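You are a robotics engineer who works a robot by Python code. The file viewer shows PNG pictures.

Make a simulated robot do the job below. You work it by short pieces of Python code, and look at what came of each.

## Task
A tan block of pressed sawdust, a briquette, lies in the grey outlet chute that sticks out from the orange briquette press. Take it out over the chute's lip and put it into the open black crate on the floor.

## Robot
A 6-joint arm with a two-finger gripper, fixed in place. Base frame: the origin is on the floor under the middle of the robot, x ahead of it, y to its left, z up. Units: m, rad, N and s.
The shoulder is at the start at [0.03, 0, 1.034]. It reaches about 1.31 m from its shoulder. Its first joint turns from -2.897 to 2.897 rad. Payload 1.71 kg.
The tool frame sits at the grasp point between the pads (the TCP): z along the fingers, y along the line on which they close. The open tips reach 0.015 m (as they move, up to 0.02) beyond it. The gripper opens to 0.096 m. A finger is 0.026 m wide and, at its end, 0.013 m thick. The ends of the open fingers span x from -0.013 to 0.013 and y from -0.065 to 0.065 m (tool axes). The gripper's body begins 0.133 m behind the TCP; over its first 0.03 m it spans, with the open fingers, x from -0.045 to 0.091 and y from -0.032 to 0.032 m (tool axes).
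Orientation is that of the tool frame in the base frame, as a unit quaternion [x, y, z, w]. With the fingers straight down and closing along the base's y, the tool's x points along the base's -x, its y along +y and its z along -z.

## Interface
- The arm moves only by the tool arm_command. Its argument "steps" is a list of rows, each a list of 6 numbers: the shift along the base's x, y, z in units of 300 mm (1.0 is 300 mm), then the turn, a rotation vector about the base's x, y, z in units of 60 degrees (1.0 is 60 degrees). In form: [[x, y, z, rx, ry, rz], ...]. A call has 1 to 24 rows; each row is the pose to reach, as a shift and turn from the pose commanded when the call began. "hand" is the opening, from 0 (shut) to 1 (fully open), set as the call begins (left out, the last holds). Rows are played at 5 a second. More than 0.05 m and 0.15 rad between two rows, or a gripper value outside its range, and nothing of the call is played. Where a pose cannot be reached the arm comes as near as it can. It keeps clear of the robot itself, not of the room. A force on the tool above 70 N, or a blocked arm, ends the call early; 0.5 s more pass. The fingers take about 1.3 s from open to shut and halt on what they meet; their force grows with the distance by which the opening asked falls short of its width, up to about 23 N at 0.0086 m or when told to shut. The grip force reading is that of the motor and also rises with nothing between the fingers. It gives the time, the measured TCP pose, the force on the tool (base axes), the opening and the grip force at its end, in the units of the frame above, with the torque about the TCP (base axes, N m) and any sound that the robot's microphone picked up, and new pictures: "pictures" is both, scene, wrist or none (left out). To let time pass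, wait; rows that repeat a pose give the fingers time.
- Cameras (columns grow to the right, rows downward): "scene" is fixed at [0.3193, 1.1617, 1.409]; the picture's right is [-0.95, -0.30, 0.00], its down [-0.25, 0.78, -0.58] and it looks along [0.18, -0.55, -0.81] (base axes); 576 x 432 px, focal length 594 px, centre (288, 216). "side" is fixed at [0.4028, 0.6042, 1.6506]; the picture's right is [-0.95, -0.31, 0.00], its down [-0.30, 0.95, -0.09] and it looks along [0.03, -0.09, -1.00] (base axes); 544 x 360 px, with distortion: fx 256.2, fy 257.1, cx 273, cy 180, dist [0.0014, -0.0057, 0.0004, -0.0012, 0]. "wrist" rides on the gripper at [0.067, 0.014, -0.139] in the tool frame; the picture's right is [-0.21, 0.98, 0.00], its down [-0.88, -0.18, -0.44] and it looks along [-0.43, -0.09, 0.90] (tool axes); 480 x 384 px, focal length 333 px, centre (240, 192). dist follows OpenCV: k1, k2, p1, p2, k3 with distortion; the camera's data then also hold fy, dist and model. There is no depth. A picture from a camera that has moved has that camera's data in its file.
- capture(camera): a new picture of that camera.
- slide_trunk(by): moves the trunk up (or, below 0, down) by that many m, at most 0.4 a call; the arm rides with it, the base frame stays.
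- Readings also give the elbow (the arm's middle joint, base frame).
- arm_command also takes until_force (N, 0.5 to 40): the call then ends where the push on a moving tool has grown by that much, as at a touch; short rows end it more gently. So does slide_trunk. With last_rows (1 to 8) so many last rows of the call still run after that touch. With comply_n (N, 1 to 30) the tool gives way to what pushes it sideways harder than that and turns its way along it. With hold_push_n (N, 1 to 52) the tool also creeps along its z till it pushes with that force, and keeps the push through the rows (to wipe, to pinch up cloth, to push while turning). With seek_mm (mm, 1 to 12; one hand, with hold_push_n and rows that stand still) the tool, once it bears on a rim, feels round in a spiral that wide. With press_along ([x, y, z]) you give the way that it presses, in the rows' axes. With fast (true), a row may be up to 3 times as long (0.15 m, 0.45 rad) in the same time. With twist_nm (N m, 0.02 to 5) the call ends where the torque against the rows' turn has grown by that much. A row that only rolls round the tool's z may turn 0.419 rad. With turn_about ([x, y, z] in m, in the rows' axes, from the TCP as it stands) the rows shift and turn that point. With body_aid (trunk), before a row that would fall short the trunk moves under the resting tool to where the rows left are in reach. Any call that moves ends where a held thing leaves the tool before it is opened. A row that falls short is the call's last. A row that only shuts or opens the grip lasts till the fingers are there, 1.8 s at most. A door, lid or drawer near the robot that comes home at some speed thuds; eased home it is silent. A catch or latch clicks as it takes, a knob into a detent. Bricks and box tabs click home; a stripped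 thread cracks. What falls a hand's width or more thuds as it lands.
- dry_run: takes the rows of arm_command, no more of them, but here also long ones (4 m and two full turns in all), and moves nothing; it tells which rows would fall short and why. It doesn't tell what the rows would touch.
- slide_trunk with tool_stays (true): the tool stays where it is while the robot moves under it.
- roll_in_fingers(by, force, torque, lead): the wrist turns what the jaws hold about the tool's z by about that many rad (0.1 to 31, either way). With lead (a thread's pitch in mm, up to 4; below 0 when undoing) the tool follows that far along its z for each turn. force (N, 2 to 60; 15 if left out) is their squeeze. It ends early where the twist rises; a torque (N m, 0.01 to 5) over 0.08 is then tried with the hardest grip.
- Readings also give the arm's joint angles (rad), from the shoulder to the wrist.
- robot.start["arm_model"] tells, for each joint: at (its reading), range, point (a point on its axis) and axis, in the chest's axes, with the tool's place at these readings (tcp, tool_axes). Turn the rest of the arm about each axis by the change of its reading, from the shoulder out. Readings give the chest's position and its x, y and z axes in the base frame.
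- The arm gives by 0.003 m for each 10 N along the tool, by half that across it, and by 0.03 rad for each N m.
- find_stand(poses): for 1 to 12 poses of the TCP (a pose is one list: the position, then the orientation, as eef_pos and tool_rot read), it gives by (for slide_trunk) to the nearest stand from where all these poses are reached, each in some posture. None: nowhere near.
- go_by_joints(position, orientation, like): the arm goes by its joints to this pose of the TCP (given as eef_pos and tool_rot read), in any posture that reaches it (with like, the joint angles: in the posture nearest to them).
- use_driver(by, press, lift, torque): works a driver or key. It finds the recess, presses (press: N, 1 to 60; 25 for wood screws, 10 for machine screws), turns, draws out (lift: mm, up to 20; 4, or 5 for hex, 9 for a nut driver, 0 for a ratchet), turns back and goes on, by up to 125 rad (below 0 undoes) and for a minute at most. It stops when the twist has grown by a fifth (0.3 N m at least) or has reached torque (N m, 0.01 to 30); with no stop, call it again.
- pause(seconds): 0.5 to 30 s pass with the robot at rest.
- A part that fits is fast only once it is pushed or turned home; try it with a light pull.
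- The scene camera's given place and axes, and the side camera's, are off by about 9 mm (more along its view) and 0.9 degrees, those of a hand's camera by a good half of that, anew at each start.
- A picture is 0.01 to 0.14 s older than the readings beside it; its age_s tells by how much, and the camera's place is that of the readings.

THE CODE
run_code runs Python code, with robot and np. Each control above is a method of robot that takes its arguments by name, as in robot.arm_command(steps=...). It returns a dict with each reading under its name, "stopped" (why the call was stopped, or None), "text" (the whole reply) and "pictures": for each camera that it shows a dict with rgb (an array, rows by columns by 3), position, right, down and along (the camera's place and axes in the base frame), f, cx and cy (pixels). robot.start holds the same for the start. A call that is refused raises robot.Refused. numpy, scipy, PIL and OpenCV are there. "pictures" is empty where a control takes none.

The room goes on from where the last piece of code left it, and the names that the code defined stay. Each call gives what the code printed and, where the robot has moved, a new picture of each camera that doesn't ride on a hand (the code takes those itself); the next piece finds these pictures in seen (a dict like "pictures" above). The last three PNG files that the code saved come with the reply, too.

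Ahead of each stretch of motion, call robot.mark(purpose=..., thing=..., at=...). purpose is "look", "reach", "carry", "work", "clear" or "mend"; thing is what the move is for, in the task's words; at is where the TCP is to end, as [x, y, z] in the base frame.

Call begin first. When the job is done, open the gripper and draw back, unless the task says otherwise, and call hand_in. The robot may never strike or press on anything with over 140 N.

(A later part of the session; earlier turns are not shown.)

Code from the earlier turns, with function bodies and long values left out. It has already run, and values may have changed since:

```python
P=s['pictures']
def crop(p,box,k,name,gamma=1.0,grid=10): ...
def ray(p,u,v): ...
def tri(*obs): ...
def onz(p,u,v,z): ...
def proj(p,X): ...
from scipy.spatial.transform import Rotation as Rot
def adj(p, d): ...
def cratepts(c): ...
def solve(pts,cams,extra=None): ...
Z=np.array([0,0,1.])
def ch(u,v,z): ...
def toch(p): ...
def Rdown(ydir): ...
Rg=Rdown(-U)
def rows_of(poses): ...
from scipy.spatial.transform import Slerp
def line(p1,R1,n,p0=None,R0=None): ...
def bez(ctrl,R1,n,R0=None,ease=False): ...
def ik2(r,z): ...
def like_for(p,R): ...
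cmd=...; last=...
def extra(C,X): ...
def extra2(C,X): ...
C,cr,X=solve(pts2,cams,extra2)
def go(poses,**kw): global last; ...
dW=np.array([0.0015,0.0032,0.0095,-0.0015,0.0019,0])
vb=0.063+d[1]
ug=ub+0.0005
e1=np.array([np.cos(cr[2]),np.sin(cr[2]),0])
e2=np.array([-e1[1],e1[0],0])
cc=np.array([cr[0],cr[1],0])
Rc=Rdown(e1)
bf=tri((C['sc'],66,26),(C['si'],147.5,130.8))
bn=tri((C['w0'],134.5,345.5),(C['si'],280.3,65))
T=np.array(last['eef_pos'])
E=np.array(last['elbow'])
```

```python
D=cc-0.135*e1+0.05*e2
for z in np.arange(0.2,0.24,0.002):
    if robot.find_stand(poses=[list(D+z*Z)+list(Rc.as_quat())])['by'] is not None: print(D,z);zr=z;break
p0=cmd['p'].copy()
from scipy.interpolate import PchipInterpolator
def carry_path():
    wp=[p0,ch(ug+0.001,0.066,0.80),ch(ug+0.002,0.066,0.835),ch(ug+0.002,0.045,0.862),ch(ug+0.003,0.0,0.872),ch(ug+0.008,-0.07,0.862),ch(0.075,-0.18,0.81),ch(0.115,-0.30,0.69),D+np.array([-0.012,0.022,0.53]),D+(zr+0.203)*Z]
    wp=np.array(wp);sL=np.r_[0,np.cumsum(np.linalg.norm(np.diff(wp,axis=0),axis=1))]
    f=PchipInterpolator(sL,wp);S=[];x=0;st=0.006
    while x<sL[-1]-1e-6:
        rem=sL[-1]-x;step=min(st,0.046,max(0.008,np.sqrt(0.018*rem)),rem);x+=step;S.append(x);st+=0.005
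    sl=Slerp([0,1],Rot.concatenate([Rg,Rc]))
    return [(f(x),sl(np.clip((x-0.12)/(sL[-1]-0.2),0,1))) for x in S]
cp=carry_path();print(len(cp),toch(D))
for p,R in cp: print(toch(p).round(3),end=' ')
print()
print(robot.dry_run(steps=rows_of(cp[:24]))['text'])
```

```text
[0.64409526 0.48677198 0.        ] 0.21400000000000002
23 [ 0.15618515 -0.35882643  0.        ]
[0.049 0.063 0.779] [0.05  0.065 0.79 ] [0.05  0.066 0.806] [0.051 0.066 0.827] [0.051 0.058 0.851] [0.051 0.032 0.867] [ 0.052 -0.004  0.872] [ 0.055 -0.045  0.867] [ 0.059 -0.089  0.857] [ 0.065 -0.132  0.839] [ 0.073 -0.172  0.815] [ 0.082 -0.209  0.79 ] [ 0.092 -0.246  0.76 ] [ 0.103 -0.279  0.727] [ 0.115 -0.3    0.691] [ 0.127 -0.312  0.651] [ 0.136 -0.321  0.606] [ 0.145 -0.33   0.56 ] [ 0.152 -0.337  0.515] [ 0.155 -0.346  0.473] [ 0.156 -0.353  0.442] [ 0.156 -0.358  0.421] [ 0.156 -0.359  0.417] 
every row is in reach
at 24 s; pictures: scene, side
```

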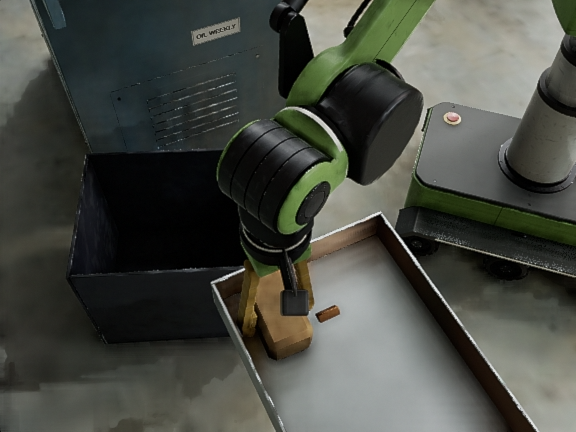

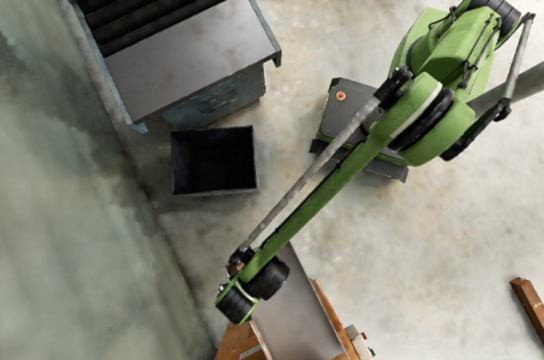

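```python
robot.mark(purpose='carry',thing='briquette',at=(D+(zr+0.003)*Z).tolist())
go(cp[:4],pictures='wrist')
w9=last['pictures']['wrist'];crop(w9,(0,0,480,384),2,'a.png',0.8,20)
print(robot.dry_run(steps=rows_of(cp[4:]))['text'])
```

```text
time: 25.4
eef_pos: [0.4212, 0.8654, 0.8276]
tool_rot: [0.388, 0.922, 0.001, 0.0]
wrist_force: [0.3, 0.9, -2.1]
moment: [0.0, -0.04, 0.0]
opening: 0.0619
grasp_force: 22.8
joint angles: [-1.161, 1.033, 0.0, 2.028, -0.014, 1.564, 1.958]
elbow: [0.199, 0.3906, 1.289]
joints allow a turn about the tool's z of: [1.047, -4.887]
trunk travel left (down, up): [-0.201, 0.189]
chest position: [0.017, 0.0002, 1.034]
chest axes: [[0.9999, 0.0, -0.0159], [0.0, 1.0, -0.0004], [0.0159, 0.0004, 0.9999]]
chute frame [0.0515 0.0679 0.8276]
every row is in reach
at 25 s; pictures: scene, side, a.png
```

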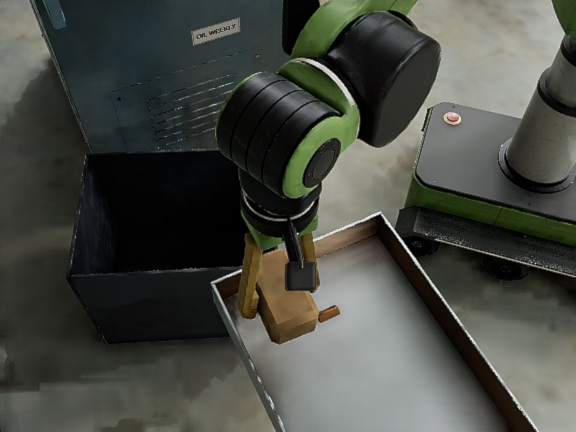

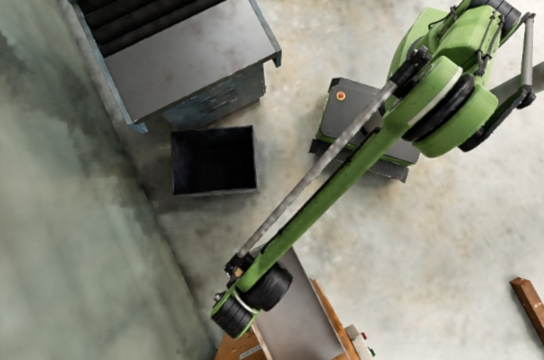

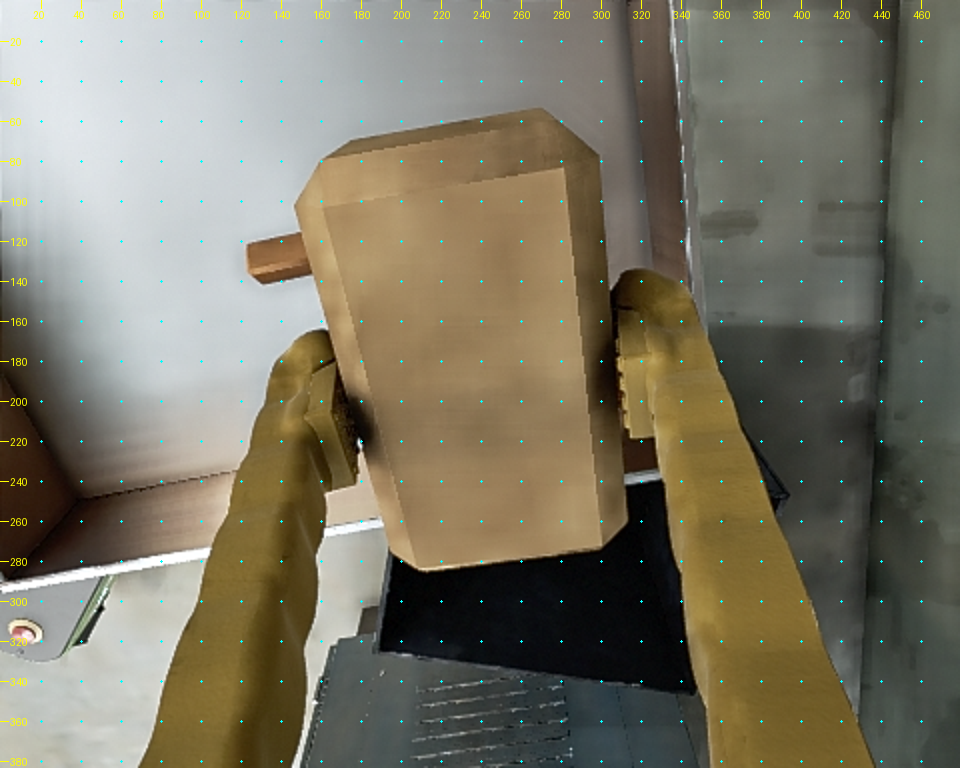

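```python
robot.mark(purpose='carry',thing='briquette',at=(D+(zr+0.003)*Z).tolist())
go([(ch(0.051,0.065,0.837),Rg)]+cp[4:],pictures='wrist')
w10=last['pictures']['wrist'];crop(w10,(0,0,480,384),2,'a.png',0.6,20)
```

```text
time: 29.8
eef_pos: [0.6439, 0.4875, 0.4155]
tool_rot: [0.559, 0.829, 0.001, 0.0]
wrist_force: [0.0, 1.4, -2.7]
moment: [-0.03, -0.03, 0.02]
opening: 0.0619
grasp_force: 22.5
joint angles: [-0.679, 1.435, 0.0, 2.738, -0.009, 1.557, 1.866]
elbow: [0.415, 0.3104, 1.1027]
joints allow a turn about the tool's z of: [1.047, -4.712]
trunk travel left (down, up): [-0.201, 0.189]
chest position: [0.017, -0.0001, 1.034]
chest axes: [[0.9999, 0.0, -0.0158], [0.0, 1.0, -0.0002], [0.0158, 0.0002, 0.9999]]
chute frame [ 0.1558 -0.3582  0.4155]
at 30 s; pictures: scene, side, a.png
```

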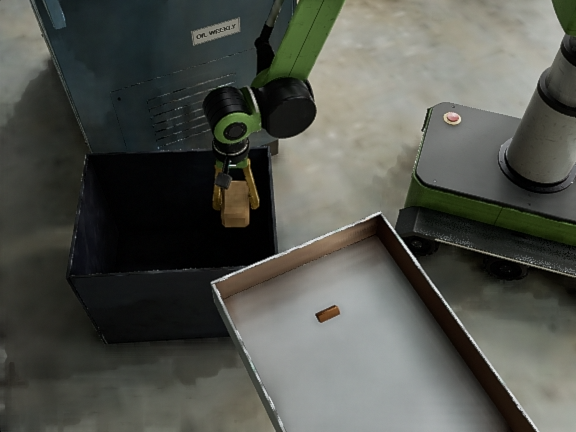

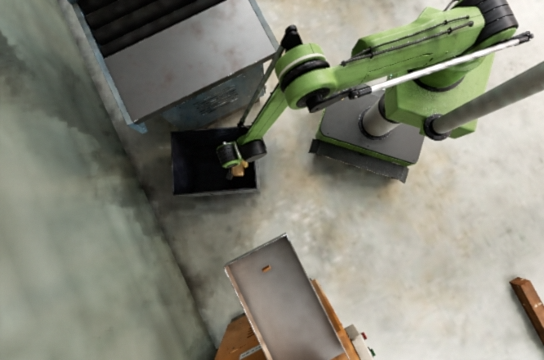

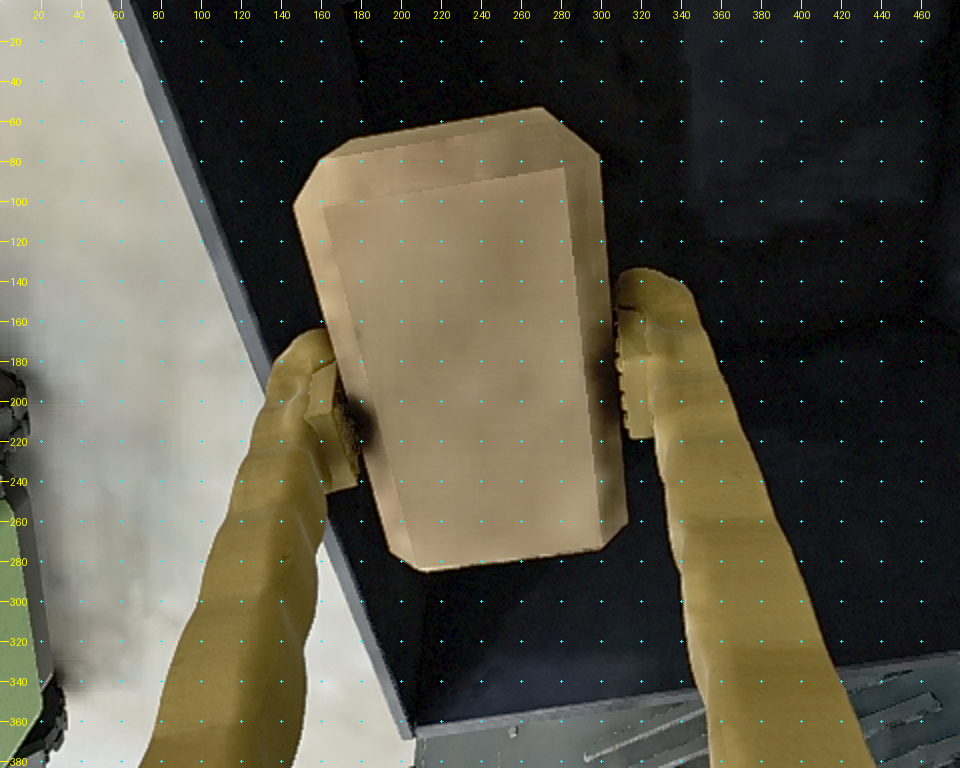

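```python
W10=adj(w10,dW);T=np.array(last['eef_pos'])
g=[(onz(W10,u,v,cr[5])-T)@e1 for u,v in [(66,4),(130,160),(206,360)]];print(g)
assert max(g)<-0.065
robot.mark(purpose='carry',thing='briquette',at=(T-0.2*Z).tolist())
last=robot.slide_trunk(by=-0.2);print(last['text'])
cmd['p']=cmd['p']-0.2*Z
w11=robot.capture(camera='wrist')['pictures']['wrist'];crop(w11,(0,0,480,384),2,'a.png',0.6,20)
print(robot.dry_run(steps=rows_of(line(cmd['p']-0.16*Z,Rc,16)))['text'])
```

```text
[np.float64(-0.07635513026618347), np.float64(-0.07384567619970742), np.float64(-0.07383050013288883)]
time: 32.6
eef_pos: [0.6448, 0.4871, 0.2161]
tool_rot: [0.559, 0.829, 0.001, 0.0]
wrist_force: [-0.6, -0.4, -2.1]
moment: [0.01, -0.01, -0.03]
opening: 0.0619
grasp_force: 22.3
joint angles: [-0.675, 1.44, 0.0, 2.733, -0.009, 1.557, 1.862]
elbow: [0.4176, 0.3107, 0.9018]
trunk travel left (down, up): [-0.001, 0.389]
chest position: [0.0131, 0.0003, 0.835]
chest axes: [[0.9999, 0.0, -0.0159], [0.0, 1.0, -0.0002], [0.0159, 0.0002, 0.9999]]
would fall short: row 1, 2, 3, 4, 5, 6, 7, 8, 9, 10, 11, 12, 13, 14, 15, 16 (row 1: joint 2 at its end (1 is at the shoulder); short by 0.009 m and 0.0 rad; no clear posture reaches the last pose from here; with body_aid the robot looks for a place from which the rows are in reach)
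at 33 s; pictures: scene, side, a.png
```

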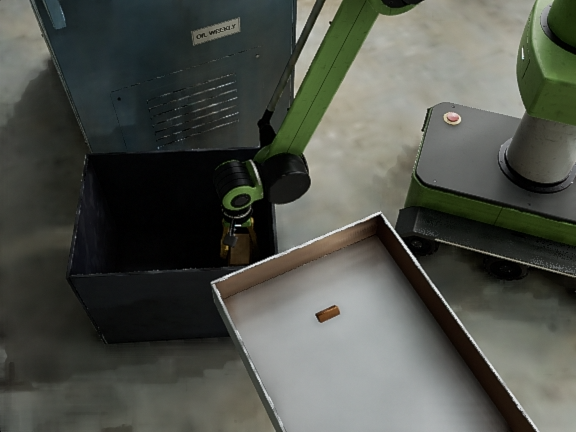

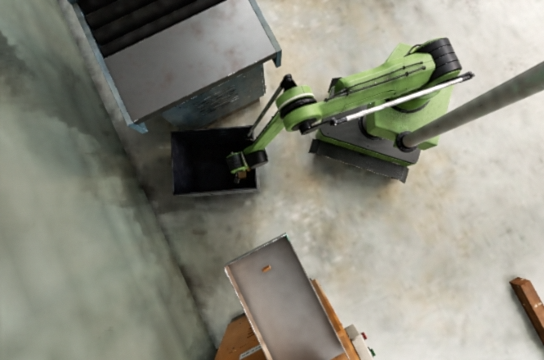

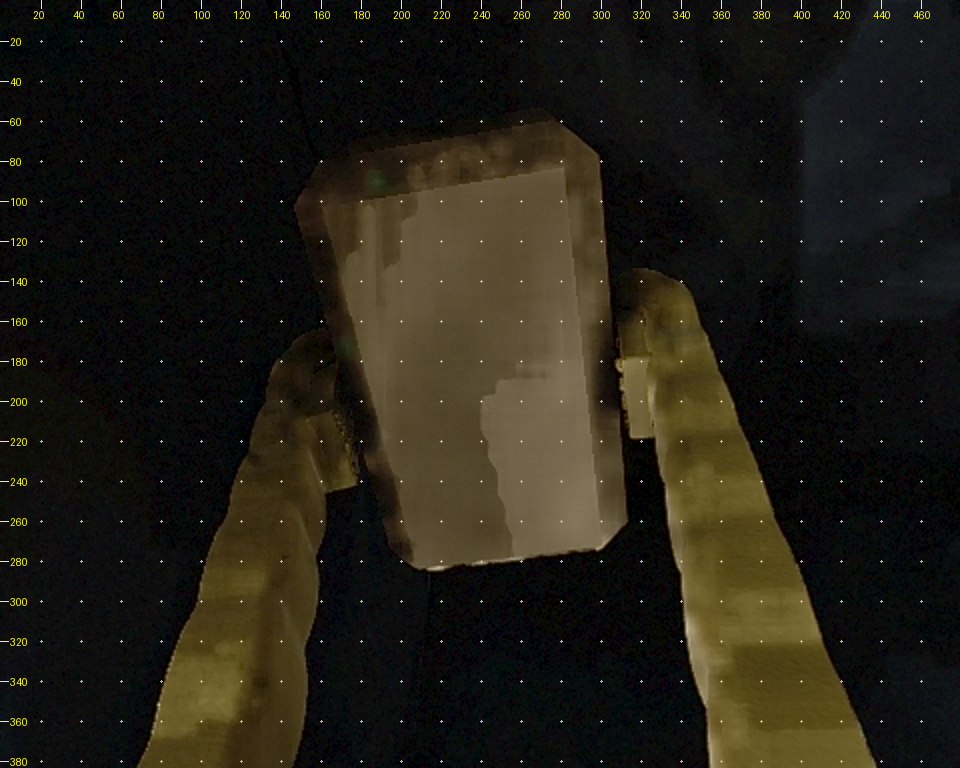

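```python
up=cmd['p']+0.28*Z+0.01*e1
robot.mark(purpose='clear',thing='briquette',at=up.tolist())
go([(cmd['p'],Rc)],hand=0.85,pictures='wrist')
crop(last['pictures']['wrist'],(0,0,480,384),2,'a.png',0.45,20)
ps=bez([cmd['p'],cmd['p']+0.1*Z+0.015*e1,up],Rc,9,ease=True)
t=robot.dry_run(steps=rows_of(ps))['text'];print(t)
if 'every row' in t:
    go(ps,hand=1.0,pictures='wrist')
    w12=last['pictures']['wrist'];crop(w12,(0,0,480,384),2,'b.png',0.45,20)
    crop(robot.capture(camera='side')['pictures']['side'],(160,110,280,210),8,'c.png',0.45)
```

```text
time: 33.5
eef_pos: [0.6444, 0.4867, 0.2164]
tool_rot: [0.559, 0.829, 0.0, -0.001]
wrist_force: [0.2, -0.2, -0.1]
mean force: [-0.42, 0.09, -0.83]
moment: [-0.02, 0.01, -0.01]
opening: 0.0815
grasp_force: 0.0
joint angles: [-0.675, 1.438, 0.0, 2.735, -0.009, 1.557, 1.862]
elbow: [0.4176, 0.3107, 0.9018]
joints allow a turn about the tool's z of: [1.047, -4.712]
trunk travel left (down, up): [-0.001, 0.389]
chest position: [0.013, 0.0002, 0.8349]
chest axes: [[0.9999, 0.0, -0.0158], [0.0, 1.0, -0.0001], [0.0158, 0.0001, 0.9999]]
heard: thud
chute frame [ 0.156  -0.3591  0.2164]
every row is in reach
time: 35.7
eef_pos: [0.6551, 0.4907, 0.4961]
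tool_rot: [0.559, 0.829, 0.0, -0.001]
wrist_force: [0.0, -0.3, 0.1]
moment: [0.0, 0.02, 0.02]
opening: 0.0954
grasp_force: 0.1
joint angles: [-0.675, 0.951, 0.0, 2.491, -0.009, 1.559, 1.862]
elbow: [0.3463, 0.2522, 1.124]
joints allow a turn about the tool's z of: [1.047, -4.712]
trunk travel left (down, up): [-0.001, 0.389]
chest position: [0.013, 0.0002, 0.8348]
chest axes: [[0.9999, 0.0, -0.0159], [0.0, 1.0, -0.0001], [0.0159, 0.0001, 0.9999]]
chute frame [ 0.1456 -0.3637  0.4961]
at 36 s; pictures: scene, side, a.png, b.png, c.png
```

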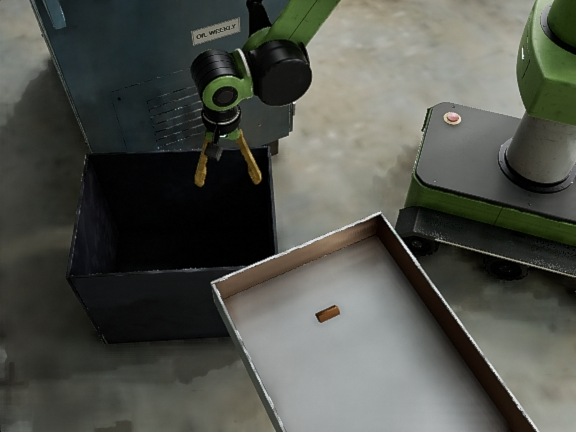

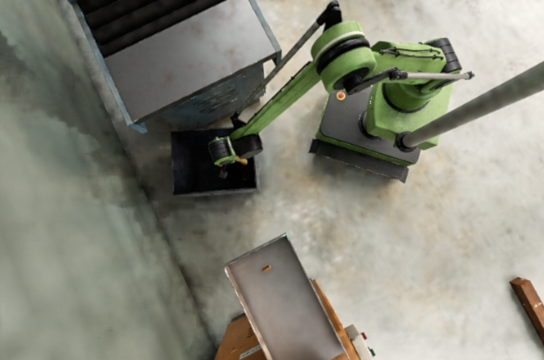

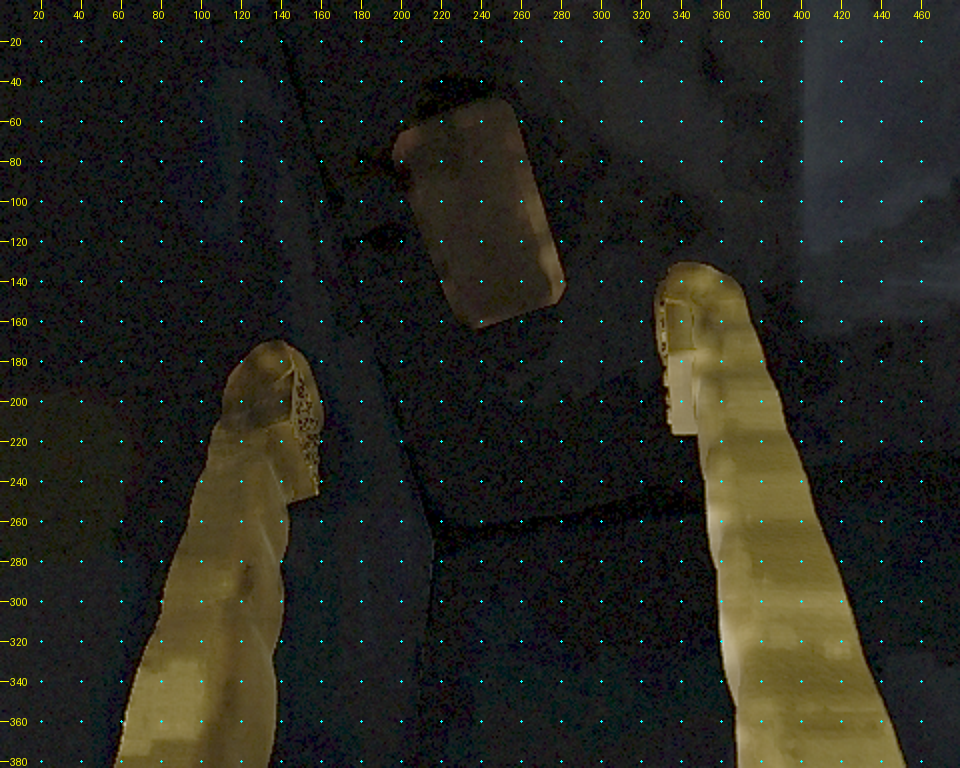

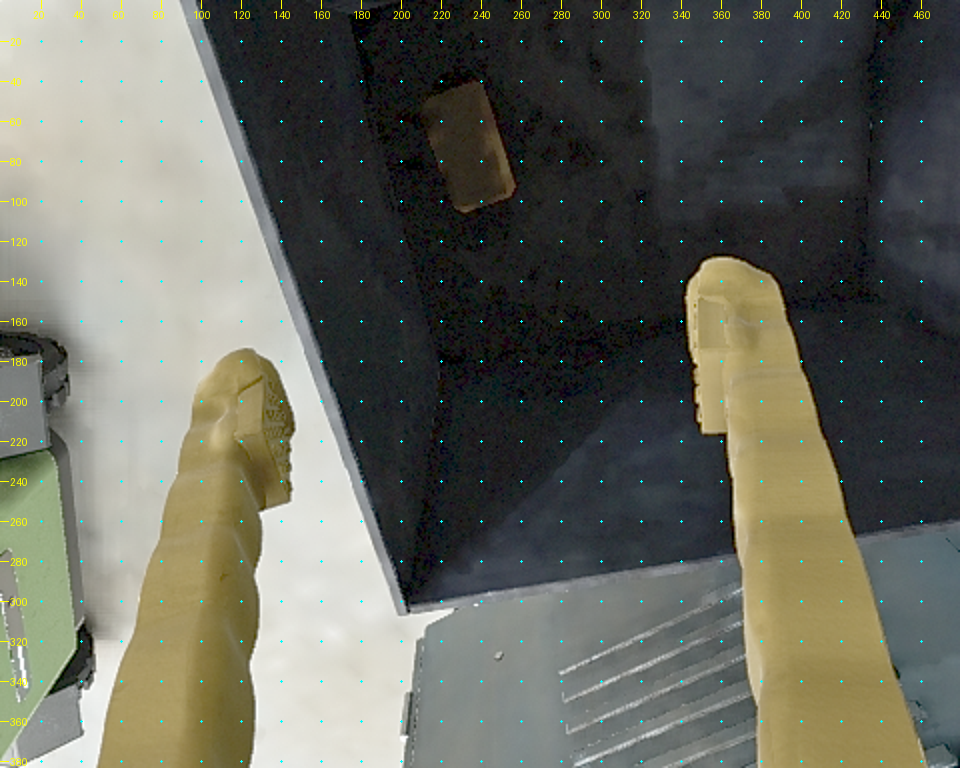

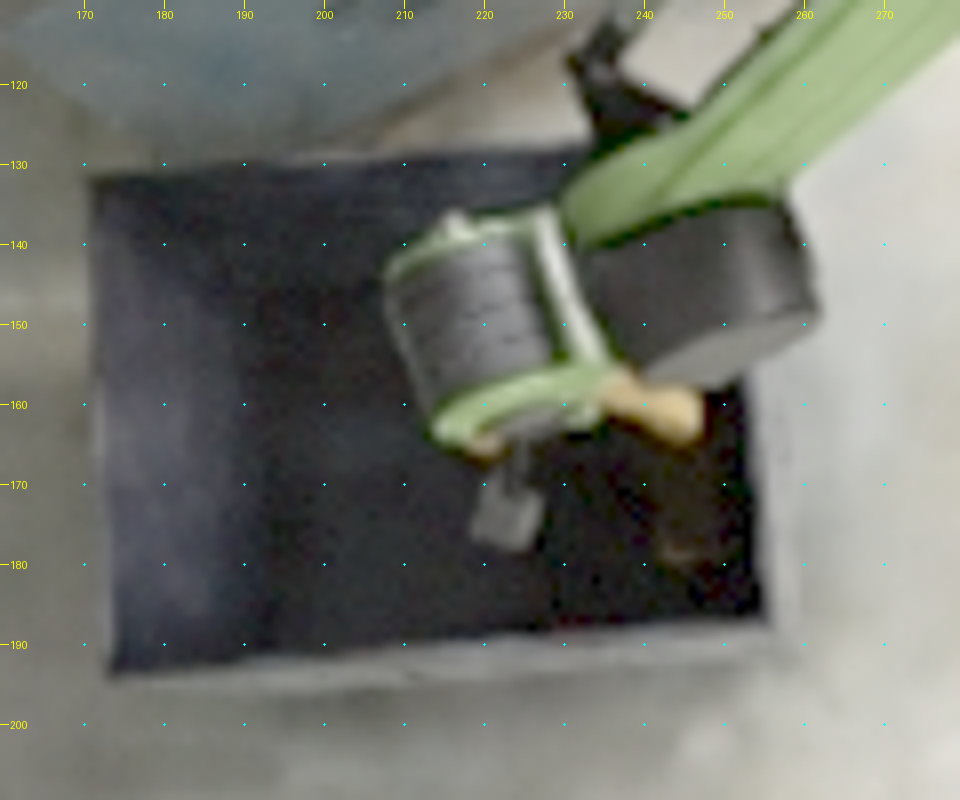

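Request:
hand_in()

```text
Handed in.
```

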